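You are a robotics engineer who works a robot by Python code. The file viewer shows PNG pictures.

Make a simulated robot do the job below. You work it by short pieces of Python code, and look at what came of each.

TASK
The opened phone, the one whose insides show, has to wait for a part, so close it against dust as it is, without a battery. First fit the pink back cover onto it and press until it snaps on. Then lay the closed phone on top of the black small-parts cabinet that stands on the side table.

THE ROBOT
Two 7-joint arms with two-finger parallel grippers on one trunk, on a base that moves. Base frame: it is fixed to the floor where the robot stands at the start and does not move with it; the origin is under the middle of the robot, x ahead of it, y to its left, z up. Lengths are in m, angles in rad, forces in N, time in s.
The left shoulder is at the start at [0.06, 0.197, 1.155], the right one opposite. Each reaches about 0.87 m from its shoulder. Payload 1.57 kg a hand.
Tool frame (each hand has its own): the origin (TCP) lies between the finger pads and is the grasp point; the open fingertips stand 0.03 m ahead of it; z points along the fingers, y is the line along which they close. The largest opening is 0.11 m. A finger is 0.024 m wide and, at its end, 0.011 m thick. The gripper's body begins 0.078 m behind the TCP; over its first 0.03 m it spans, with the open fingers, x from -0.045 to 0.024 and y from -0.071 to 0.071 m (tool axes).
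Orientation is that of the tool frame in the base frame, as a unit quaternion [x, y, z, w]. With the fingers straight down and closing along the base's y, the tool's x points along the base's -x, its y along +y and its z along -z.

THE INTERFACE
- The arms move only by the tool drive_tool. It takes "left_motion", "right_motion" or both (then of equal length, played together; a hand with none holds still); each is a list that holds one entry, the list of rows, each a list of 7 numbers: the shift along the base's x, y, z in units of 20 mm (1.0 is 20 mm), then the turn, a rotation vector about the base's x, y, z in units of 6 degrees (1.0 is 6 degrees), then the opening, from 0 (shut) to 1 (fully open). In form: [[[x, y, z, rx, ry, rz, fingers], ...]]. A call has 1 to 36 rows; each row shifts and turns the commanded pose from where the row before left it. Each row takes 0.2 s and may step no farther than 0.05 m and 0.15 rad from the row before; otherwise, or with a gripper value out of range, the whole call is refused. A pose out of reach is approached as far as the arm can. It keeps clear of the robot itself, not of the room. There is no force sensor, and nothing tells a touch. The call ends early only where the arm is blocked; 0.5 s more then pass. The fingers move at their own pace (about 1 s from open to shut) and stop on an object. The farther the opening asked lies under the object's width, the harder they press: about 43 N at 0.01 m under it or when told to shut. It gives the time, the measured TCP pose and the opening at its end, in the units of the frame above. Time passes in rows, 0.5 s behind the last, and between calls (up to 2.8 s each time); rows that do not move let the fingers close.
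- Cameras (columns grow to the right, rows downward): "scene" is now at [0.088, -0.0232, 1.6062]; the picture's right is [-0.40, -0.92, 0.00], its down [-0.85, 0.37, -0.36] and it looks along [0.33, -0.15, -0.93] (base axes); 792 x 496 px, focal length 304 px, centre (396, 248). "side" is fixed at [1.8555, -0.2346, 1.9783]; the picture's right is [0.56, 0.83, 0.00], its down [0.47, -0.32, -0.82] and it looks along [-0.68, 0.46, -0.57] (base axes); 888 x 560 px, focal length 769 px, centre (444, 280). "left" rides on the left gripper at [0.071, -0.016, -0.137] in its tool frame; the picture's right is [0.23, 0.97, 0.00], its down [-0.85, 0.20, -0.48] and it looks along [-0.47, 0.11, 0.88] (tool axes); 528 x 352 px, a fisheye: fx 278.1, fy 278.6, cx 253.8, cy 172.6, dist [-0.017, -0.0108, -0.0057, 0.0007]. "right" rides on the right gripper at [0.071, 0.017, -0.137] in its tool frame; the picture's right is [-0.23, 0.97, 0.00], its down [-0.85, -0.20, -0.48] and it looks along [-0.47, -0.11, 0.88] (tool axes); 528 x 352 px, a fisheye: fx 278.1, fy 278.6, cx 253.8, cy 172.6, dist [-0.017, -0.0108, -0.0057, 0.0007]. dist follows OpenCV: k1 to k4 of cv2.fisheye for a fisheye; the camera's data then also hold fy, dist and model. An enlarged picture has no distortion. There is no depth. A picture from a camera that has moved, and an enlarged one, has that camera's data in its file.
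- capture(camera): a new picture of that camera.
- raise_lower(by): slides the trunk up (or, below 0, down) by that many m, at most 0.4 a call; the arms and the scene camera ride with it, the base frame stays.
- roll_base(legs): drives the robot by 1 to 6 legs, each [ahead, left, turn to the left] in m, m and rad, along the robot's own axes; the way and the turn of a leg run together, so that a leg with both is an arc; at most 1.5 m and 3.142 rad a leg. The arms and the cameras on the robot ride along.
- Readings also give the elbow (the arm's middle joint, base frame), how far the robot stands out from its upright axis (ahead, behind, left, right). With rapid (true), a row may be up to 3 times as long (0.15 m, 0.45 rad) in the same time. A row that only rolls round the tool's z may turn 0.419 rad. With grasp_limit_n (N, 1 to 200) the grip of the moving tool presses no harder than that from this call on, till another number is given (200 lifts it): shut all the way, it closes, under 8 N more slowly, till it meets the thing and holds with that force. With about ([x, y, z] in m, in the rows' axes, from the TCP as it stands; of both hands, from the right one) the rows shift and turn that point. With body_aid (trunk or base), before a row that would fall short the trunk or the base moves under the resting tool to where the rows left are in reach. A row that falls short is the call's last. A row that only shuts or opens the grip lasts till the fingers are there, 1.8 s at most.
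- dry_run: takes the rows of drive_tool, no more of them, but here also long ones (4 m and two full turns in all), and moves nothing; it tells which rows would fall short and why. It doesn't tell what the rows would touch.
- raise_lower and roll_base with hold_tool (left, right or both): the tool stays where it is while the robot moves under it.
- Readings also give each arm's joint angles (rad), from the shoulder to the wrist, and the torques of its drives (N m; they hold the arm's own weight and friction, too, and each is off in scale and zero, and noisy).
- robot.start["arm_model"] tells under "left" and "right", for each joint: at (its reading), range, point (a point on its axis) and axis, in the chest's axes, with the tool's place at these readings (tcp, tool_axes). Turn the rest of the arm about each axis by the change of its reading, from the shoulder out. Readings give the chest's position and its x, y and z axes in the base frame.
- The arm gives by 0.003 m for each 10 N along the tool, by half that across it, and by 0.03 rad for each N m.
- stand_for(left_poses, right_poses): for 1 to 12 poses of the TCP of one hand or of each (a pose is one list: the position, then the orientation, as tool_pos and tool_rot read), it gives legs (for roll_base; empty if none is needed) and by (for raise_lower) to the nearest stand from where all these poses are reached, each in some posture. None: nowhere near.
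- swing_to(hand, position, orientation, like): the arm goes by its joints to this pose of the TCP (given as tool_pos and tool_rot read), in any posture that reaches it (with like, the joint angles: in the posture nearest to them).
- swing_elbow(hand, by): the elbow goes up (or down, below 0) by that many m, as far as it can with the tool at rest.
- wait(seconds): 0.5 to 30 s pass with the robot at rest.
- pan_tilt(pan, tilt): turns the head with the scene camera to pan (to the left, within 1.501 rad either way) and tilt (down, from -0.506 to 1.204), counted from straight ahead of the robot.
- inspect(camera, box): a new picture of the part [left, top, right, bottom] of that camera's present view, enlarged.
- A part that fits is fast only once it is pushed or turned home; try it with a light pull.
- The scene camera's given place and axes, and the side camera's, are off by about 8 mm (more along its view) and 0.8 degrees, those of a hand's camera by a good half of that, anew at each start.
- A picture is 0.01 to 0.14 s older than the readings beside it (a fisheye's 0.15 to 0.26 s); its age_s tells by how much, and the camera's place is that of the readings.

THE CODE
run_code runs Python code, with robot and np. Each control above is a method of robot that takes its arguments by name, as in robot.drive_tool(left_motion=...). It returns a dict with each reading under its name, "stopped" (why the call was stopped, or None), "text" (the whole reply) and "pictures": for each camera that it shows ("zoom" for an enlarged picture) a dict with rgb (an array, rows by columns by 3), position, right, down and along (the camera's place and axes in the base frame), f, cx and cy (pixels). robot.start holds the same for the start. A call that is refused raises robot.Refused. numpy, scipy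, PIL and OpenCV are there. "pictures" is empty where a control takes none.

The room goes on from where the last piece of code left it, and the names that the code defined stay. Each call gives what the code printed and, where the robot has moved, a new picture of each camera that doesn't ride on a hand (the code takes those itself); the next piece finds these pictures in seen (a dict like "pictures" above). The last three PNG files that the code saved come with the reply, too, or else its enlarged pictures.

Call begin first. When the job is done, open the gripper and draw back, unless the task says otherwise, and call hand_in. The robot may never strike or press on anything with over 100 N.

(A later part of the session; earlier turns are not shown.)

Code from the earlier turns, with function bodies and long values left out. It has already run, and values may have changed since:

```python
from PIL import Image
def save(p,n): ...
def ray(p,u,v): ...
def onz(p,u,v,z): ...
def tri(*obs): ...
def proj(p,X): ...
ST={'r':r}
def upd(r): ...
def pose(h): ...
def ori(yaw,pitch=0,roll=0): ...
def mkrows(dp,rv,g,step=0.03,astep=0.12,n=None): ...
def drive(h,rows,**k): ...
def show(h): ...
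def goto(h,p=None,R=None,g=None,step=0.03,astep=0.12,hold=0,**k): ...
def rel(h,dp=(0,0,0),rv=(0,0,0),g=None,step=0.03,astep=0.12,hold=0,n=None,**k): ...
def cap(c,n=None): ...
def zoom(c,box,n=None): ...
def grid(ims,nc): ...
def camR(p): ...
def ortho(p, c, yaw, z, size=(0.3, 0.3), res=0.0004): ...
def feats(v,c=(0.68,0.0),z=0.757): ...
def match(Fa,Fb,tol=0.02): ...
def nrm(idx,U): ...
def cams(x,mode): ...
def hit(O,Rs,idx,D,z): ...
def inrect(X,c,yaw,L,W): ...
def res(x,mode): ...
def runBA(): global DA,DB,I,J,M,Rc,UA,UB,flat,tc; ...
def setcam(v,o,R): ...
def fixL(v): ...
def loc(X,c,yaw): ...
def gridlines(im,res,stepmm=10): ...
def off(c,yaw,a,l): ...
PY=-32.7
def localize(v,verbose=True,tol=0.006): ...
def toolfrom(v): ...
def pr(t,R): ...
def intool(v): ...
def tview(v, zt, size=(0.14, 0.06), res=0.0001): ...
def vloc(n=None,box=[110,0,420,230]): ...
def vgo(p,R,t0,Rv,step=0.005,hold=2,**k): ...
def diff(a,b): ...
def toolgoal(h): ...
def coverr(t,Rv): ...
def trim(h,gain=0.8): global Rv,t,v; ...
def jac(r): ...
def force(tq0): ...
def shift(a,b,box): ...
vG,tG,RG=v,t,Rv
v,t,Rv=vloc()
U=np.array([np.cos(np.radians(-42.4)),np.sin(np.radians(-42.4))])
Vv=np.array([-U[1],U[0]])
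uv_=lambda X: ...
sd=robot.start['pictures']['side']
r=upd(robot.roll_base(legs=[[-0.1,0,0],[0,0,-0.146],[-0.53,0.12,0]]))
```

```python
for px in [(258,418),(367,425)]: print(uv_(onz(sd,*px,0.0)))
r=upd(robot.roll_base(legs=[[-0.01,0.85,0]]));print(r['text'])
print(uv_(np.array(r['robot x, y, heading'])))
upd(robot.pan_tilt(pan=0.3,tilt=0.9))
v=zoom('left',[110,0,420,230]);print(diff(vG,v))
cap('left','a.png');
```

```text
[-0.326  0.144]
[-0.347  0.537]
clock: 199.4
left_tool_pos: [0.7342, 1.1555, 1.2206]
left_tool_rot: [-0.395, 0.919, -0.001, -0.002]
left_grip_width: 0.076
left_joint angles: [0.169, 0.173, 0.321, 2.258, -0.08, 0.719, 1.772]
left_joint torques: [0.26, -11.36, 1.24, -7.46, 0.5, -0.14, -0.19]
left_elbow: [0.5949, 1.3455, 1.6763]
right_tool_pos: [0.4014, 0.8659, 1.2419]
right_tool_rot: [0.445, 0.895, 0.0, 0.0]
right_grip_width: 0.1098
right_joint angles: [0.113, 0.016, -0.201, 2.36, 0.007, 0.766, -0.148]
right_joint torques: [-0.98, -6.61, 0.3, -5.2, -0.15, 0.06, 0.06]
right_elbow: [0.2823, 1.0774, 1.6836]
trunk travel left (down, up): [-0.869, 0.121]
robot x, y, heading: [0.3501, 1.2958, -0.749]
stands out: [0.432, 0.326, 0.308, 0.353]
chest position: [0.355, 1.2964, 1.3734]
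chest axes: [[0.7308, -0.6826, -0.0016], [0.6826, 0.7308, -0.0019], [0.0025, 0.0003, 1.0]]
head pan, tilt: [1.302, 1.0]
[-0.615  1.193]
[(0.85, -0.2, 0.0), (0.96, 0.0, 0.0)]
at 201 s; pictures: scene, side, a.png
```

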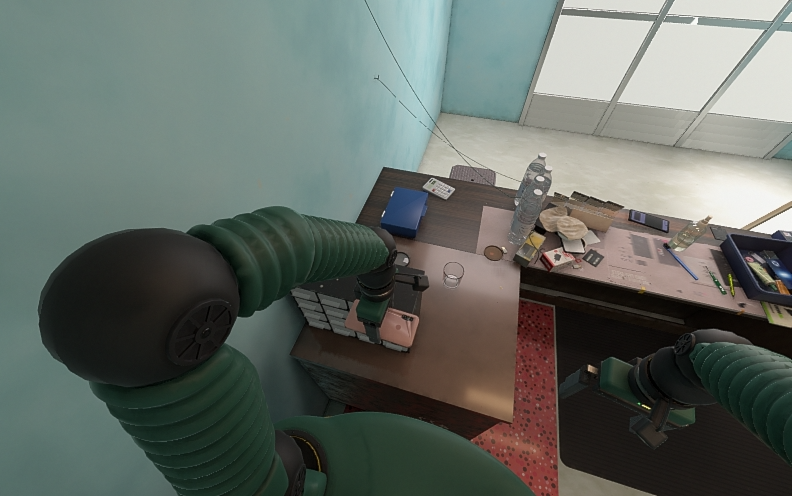

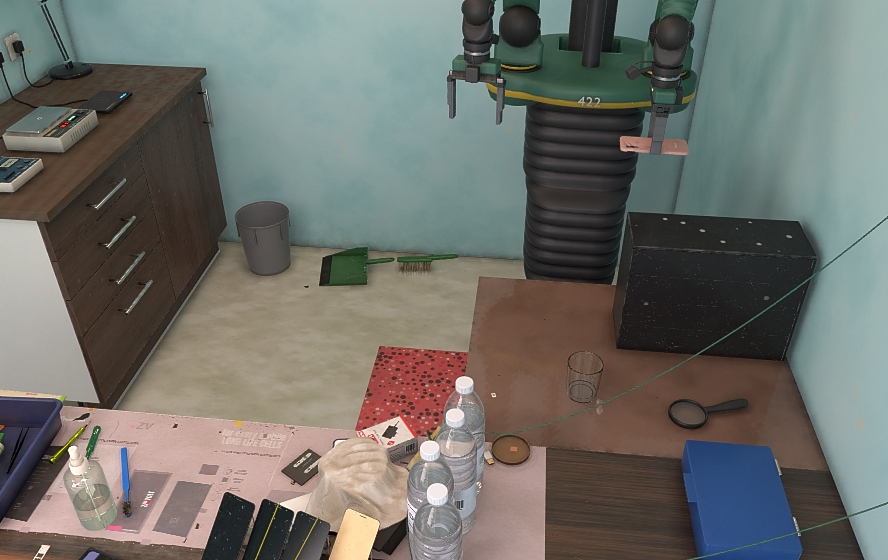

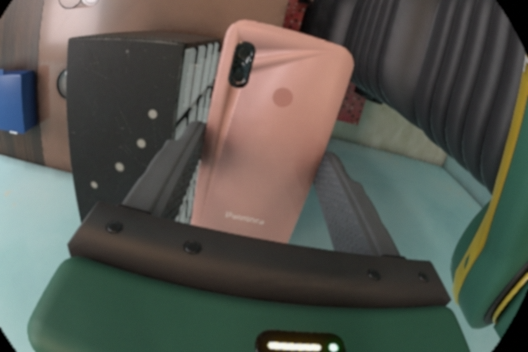

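```python
xy=lambda u,v_:u*U+v_*Vv
K=[fixL(zoom('left',[40,10,240,210]))]
goto('left',[*xy(-0.16,1.40),1.17],ori(47.6),step=0.012,hold=3)
K.append(fixL(zoom('left',[40,0,260,220])))
goto('left',[*xy(-0.12,1.45),1.20],ori(47.6),step=0.012,hold=3)
K.append(fixL(zoom('left',[40,0,260,220])))
Image.fromarray(grid([k['rgb'] for k in K],3)).save('a.png')
print(robot.dry_run(left_motion=[mkrows(np.array([*xy(-0.035,1.45),1.10])-pose('left')[0],np.zeros(3),0.6)])['text'])
```

```text
left [0.8256 1.1443 1.1714] yaw 47.54 z [-0.0026  0.001  -1.    ] w 0.076 q [0.23, 0.473, 0.223, 2.012, -0.161, 0.672, 1.677] tq [-0.19, -14.43, 1.66, -7.77, 0.34, -0.06, -0.15]
left [0.8892 1.1504 1.1993] yaw 47.65 z [ 0.0016 -0.0037 -1.    ] w 0.076 q [0.316, 0.52, 0.211, 1.806, -0.141, 0.826, 1.545] tq [-0.05, -16.49, 1.76, -7.9, 0.38, -0.09, -0.16]
every row is in reach
at 205 s; pictures: scene, side, a.png
```

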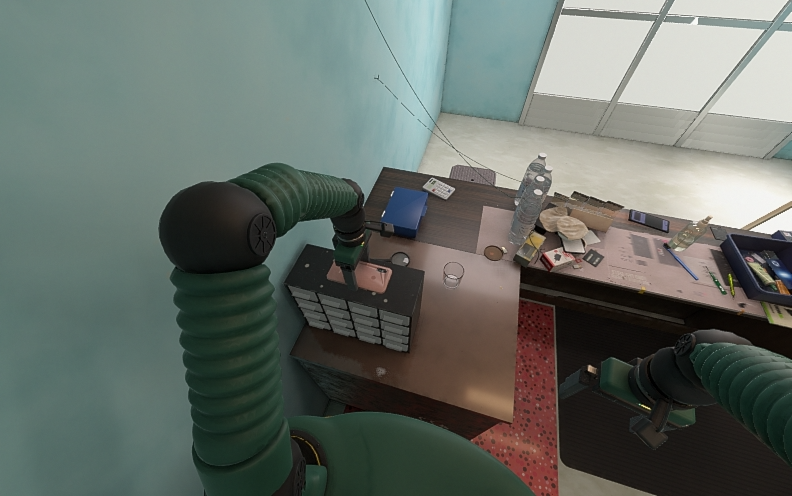

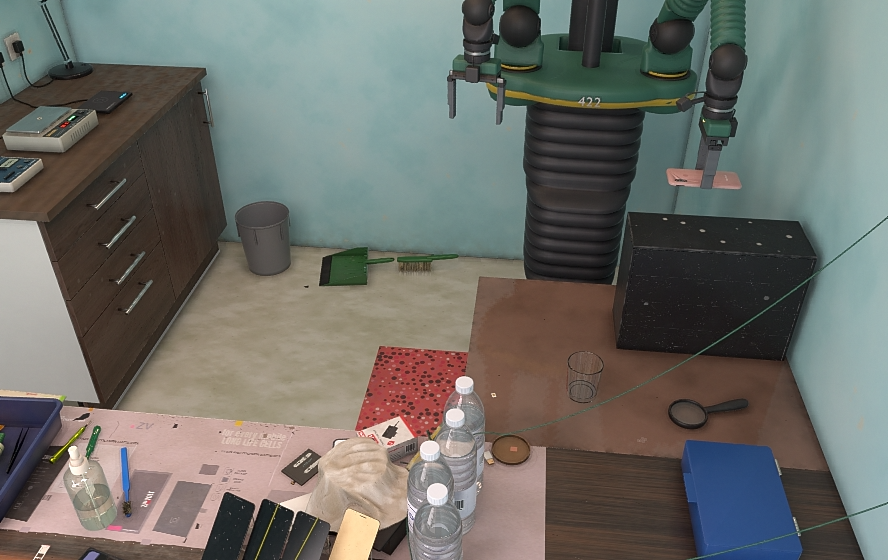

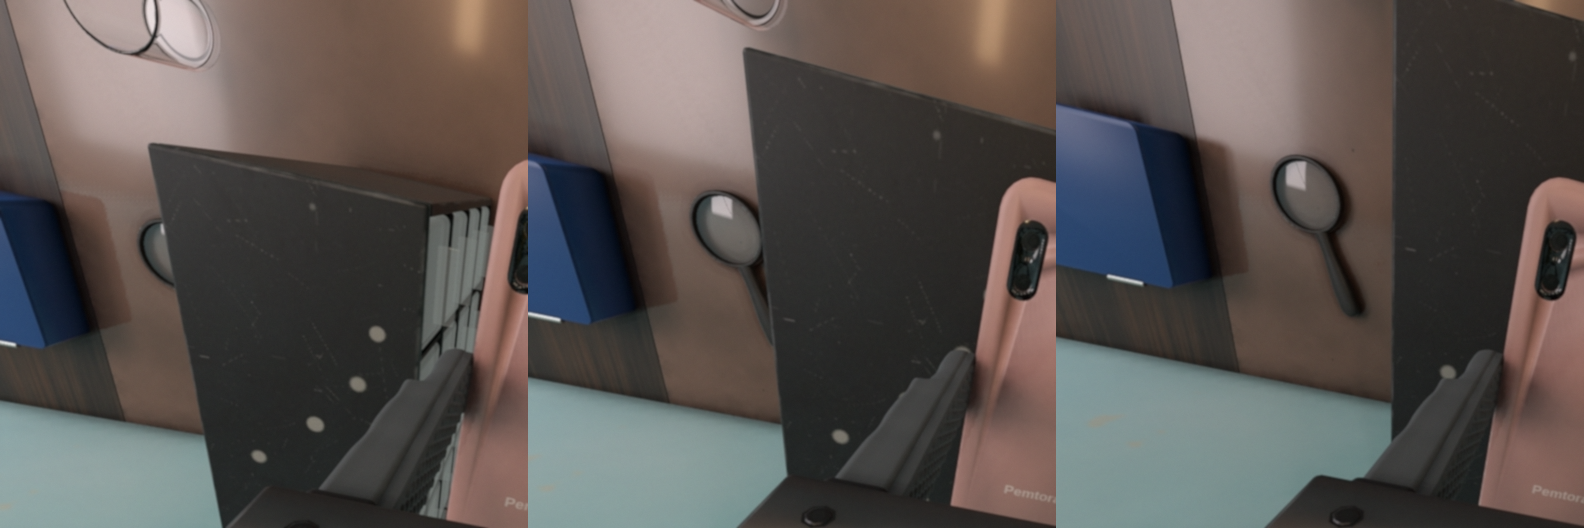

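```python
for n,o in [('dot',[(0,259,457),(1,840.5-528,437),(2,1447.5-1056,372.5)]),('small',[(0,312.5,207),(1,936.5-528,135),(2,1572-1056,56)]),('corner',[(0,149,144),(1,744-528,48)]),('scr',[(0,203,357),(1,789-528,320),(2,1410-1056,250)])]:
    X,e=tri(*[(K[i],a,b) for i,a,b in o]);print(n,X,uv_(X),np.round(e,4))
ZC=tri((K[0],259,457),(K[1],312.5,437),(K[2],391.5,372.5))[0][2]
for px in [(149,144),(428,206),(221,525),(420,378)]: print(uv_(onz(K[0],*px,ZC)))
sc=seen['scene']
for px in [(306,244),(424,271),(412,319),(286,283)]: print('scene',uv_(onz(sc,*px,ZC)))
```

```text
dot [0.9909 1.1319 1.0595] [-0.031  1.504] [0.0009 0.0005 0.0007]
small [0.8277 1.0235 1.0613] [-0.079  1.314] [0.0009 0.0006 0.0006]
corner [0.8844 0.9553 1.0628] [0.009 1.302] [0.0005 0.0005]
scr [0.9609 1.0546 1.0609] [-0.002  1.427] [0.0007 0.0008 0.0004]
[0.011 1.302]
[-0.146  1.299]
[0.007 1.584]
[-0.15  1.41]
scene [0.025 1.687]
scene [0.031 1.284]
scene [-0.135  1.28 ]
scene [-0.13   1.675]
at 205 s; pictures: none, as the robot has not moved
```

```python
TP=xy(-0.069,1.465)
goto('left',[*TP,1.14],ori(48.2),step=0.01,hold=1)
goto('left',[*TP,1.103],ori(48.2),step=0.005,hold=3)
tq2=np.array(ST['r']['left_joint torques'])
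vA=zoom('left',[110,0,420,230]);print(diff(vG,vA))
for i in range(8):
    rel('left',[0,0,-0.0025],step=0.00125,hold=2);f=force(tq2)
    if f[2]>4.5: break
v=zoom('left',[110,0,420,230],'a.png');print(diff(vG,v))
zoom('side',[640,170,800,270],'c.png');
```

```text
left [0.9356 1.1284 1.1399] yaw 48.05 z [-0.001  -0.0026 -1.    ] w 0.076 q [0.297, 0.771, 0.187, 1.578, -0.178, 0.808, 1.552] tq [-0.3, -18.05, 1.8, -8.3, 0.39, 0.02, -0.15]
left [0.9398 1.1289 1.1019] yaw 48.05 z [ 0.0012  0.0071 -1.    ] w 0.076 q [0.276, 0.855, 0.161, 1.562, -0.19, 0.742, 1.56] tq [-0.17, -19.4, 1.74, -7.66, 0.36, -0.04, -0.17]
[(0.86, 0.0, 0.2), (0.9, 0.0, 0.2)]
left [0.939  1.1282 1.1007] yaw 47.90 z [ 0.003   0.0079 -1.    ] w 0.076 q [0.276, 0.857, 0.159, 1.562, -0.19, 0.738, 1.56] tq [-0.14, -19.45, 1.79, -7.51, 0.4, -0.05, -0.16]
   est force on tool N [ 0.3 -0.1 -0.2]
left [0.9395 1.1294 1.0998] yaw 48.16 z [ 0.0004  0.0089 -1.    ] w 0.076 q [0.276, 0.859, 0.157, 1.566, -0.19, 0.733, 1.56] tq [0.14, -18.82, 1.92, -7.85, 0.38, -0.01, -0.17]
   est force on tool N [-0.7  0.4  1.4]
left [0.9388 1.128  1.0962] yaw 48.01 z [-0.0004  0.0108 -0.9999] w 0.076 q [0.274, 0.866, 0.157, 1.564, -0.19, 0.73, 1.56] tq [0.14, -19.51, 1.96, -7.5, 0.4, -0.01, -0.17]
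   est force on tool N [ 0.4 -0.3 -0.5]
left [0.9397 1.1295 1.0935] yaw 48.16 z [ 0.002   0.0053 -1.    ] w 0.076 q [0.274, 0.869, 0.155, 1.566, -0.19, 0.723, 1.56] tq [-0.17, -19.39, 1.77, -7.5, 0.38, -0.06, -0.16]
   est force on tool N [ 0.2 -0.1 -0.1]
left [0.9404 1.1289 1.0923] yaw 48.05 z [-0.0008  0.0018 -1.    ] w 0.076 q [0.281, 0.876, 0.161, 1.559, -0.187, 0.723, 1.552] tq [0.09, -17.22, 1.83, -6.97, 0.29, -0.03, -0.18]
   est force on tool N [-0.5  0.3  4.7]
[(0.86, 0.0, 0.2), (0.9, 0.0, 0.0)]
at 215 s; pictures: scene, side, a.png, c.png
```

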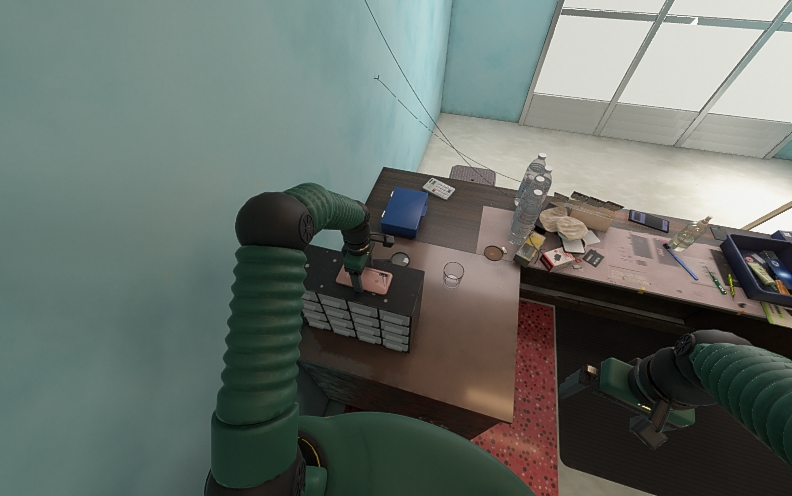

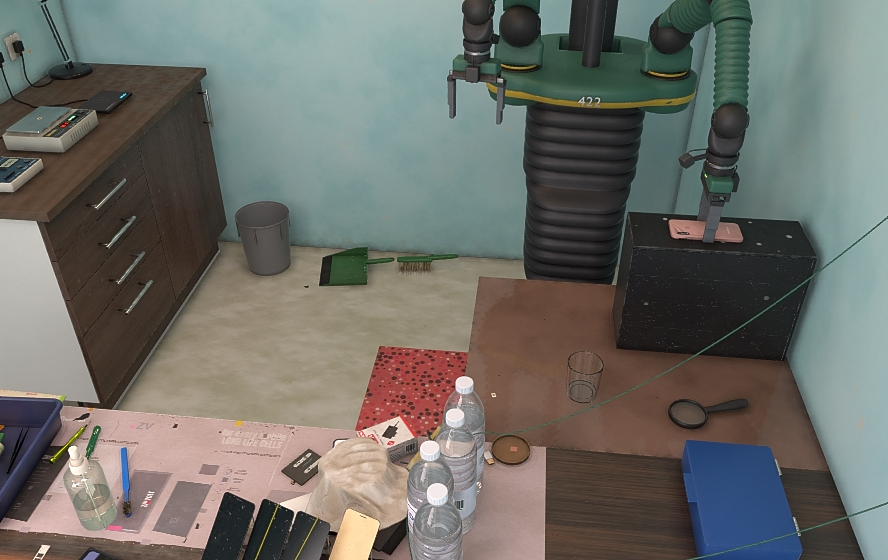

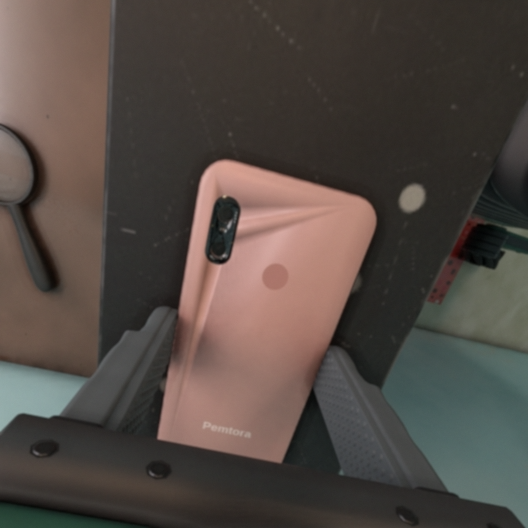

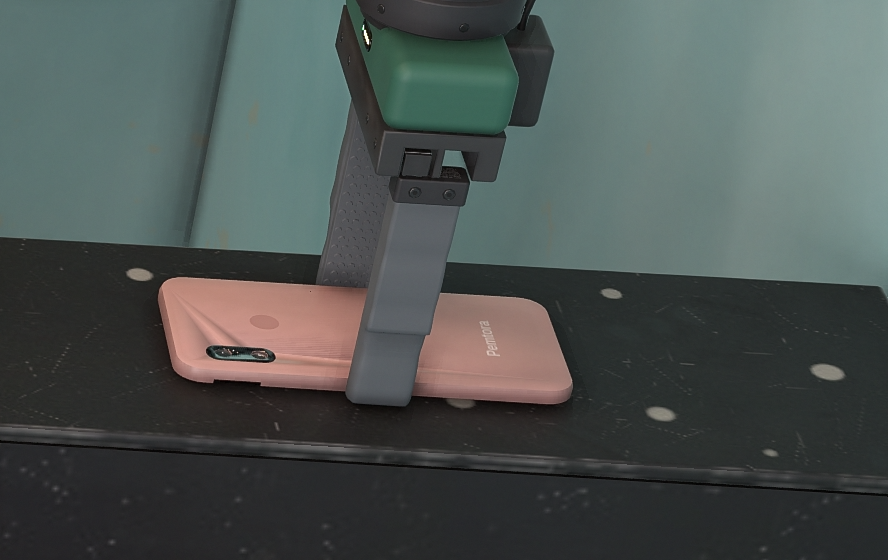

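```python
rel('left',g=0.085/0.11,hold=1)
rel('left',g=1.0,hold=1)
rel('left',[0,0,0.03],step=0.005)
rel('left',[0,0,0.08],step=0.02,hold=1)
vE=fixL(zoom('left',[110,0,420,230],'a.png'))
goto('left',[*xy(-0.27,1.33),1.26],ori(0),step=0.02)
upd(robot.wait(seconds=2))
zoom('side',[640,190,800,270],'b.png');zoom('side',[0,370,560,560],'c.png');
```

```text
left [0.9396 1.1286 1.0907] yaw 48.52 z [ 0.0004  0.0089 -1.    ] w 0.0852 q [0.272, 0.878, 0.152, 1.559, -0.188, 0.723, 1.566] tq [-0.38, -18.99, 1.48, -7.38, 0.33, 0.04, -0.13]
left [0.9394 1.1285 1.0908] yaw 48.67 z [ 0.0065  0.0051 -1.    ] w 0.1102 q [0.271, 0.873, 0.15, 1.569, -0.19, 0.71, 1.569] tq [-0.07, -18.33, 1.84, -7.61, 0.38, -0.08, -0.16]
left [0.9394 1.1284 1.1214] yaw 48.67 z [ 0.0065  0.0051 -1.    ] w 0.1102 q [0.295, 0.808, 0.185, 1.576, -0.206, 0.771, 1.581] tq [0.26, -17.93, 1.86, -7.88, 0.36, -0.08, -0.22]
left [0.9393 1.129  1.2014] yaw 48.67 z [ 0.0065  0.0051 -1.    ] w 0.1102 q [0.305, 0.658, 0.199, 1.548, -0.161, 0.946, 1.545] tq [0.11, -17.25, 2.0, -8.18, 0.38, -0.01, -0.19]
left [0.6982 1.1651 1.2572] yaw -0.23 z [-0.004  0.002 -1.   ] w 0.1102 q [0.272, -0.003, 0.466, 2.313, 0.005, 0.833, 0.939] tq [0.21, -8.34, 0.9, -8.11, 0.44, 0.09, -0.16]
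at 225 s; pictures: scene, side, a.png, b.png, c.png
```

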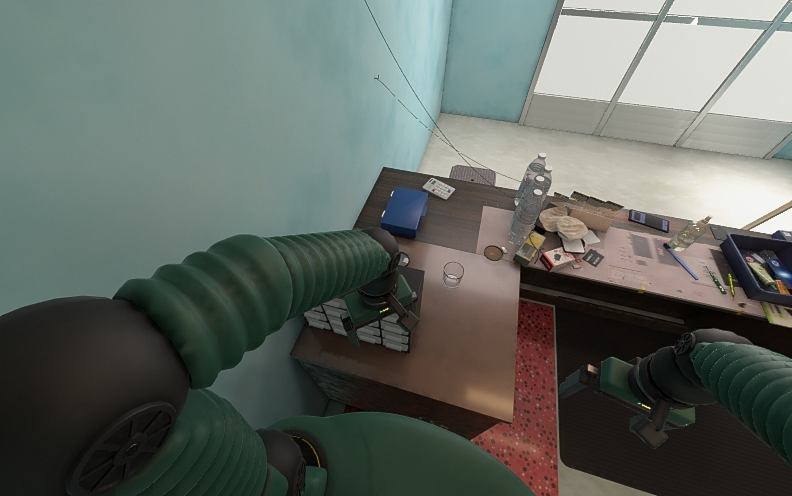

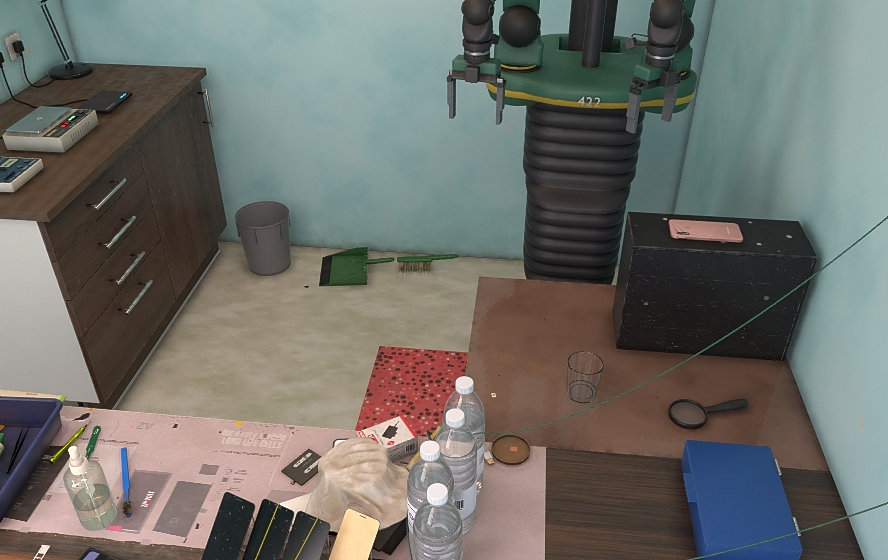

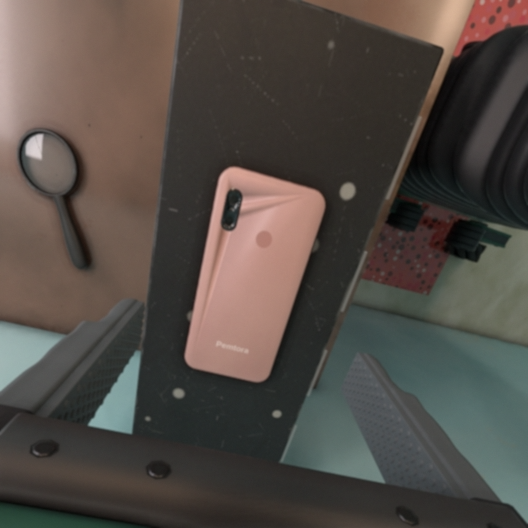

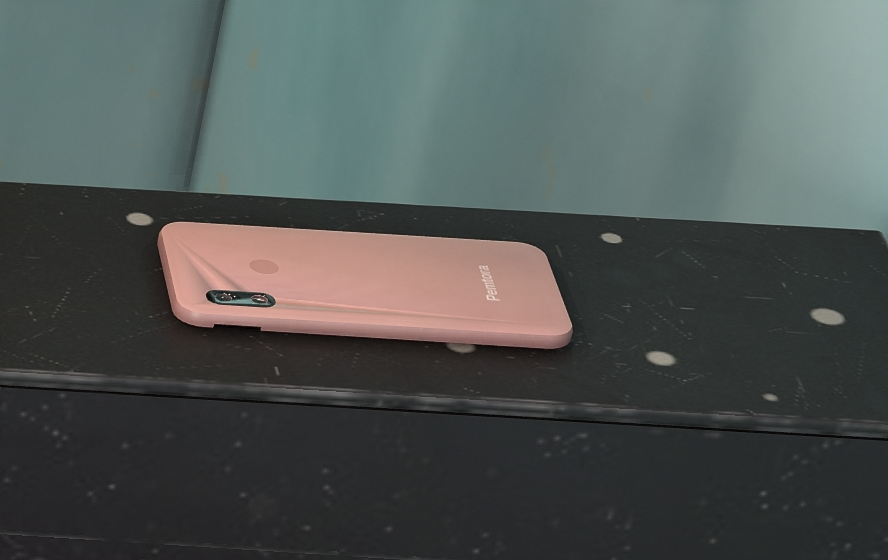

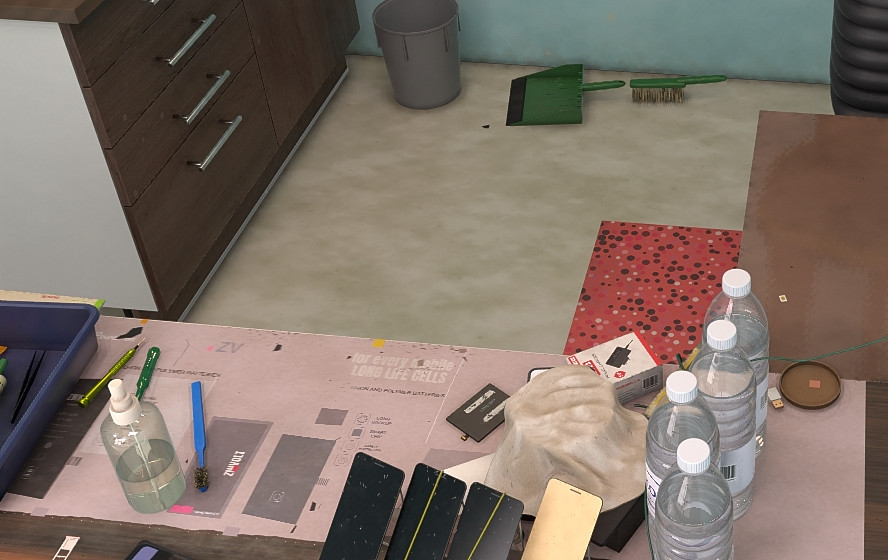

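Request:
hand_in()

```text
Handed in.
```

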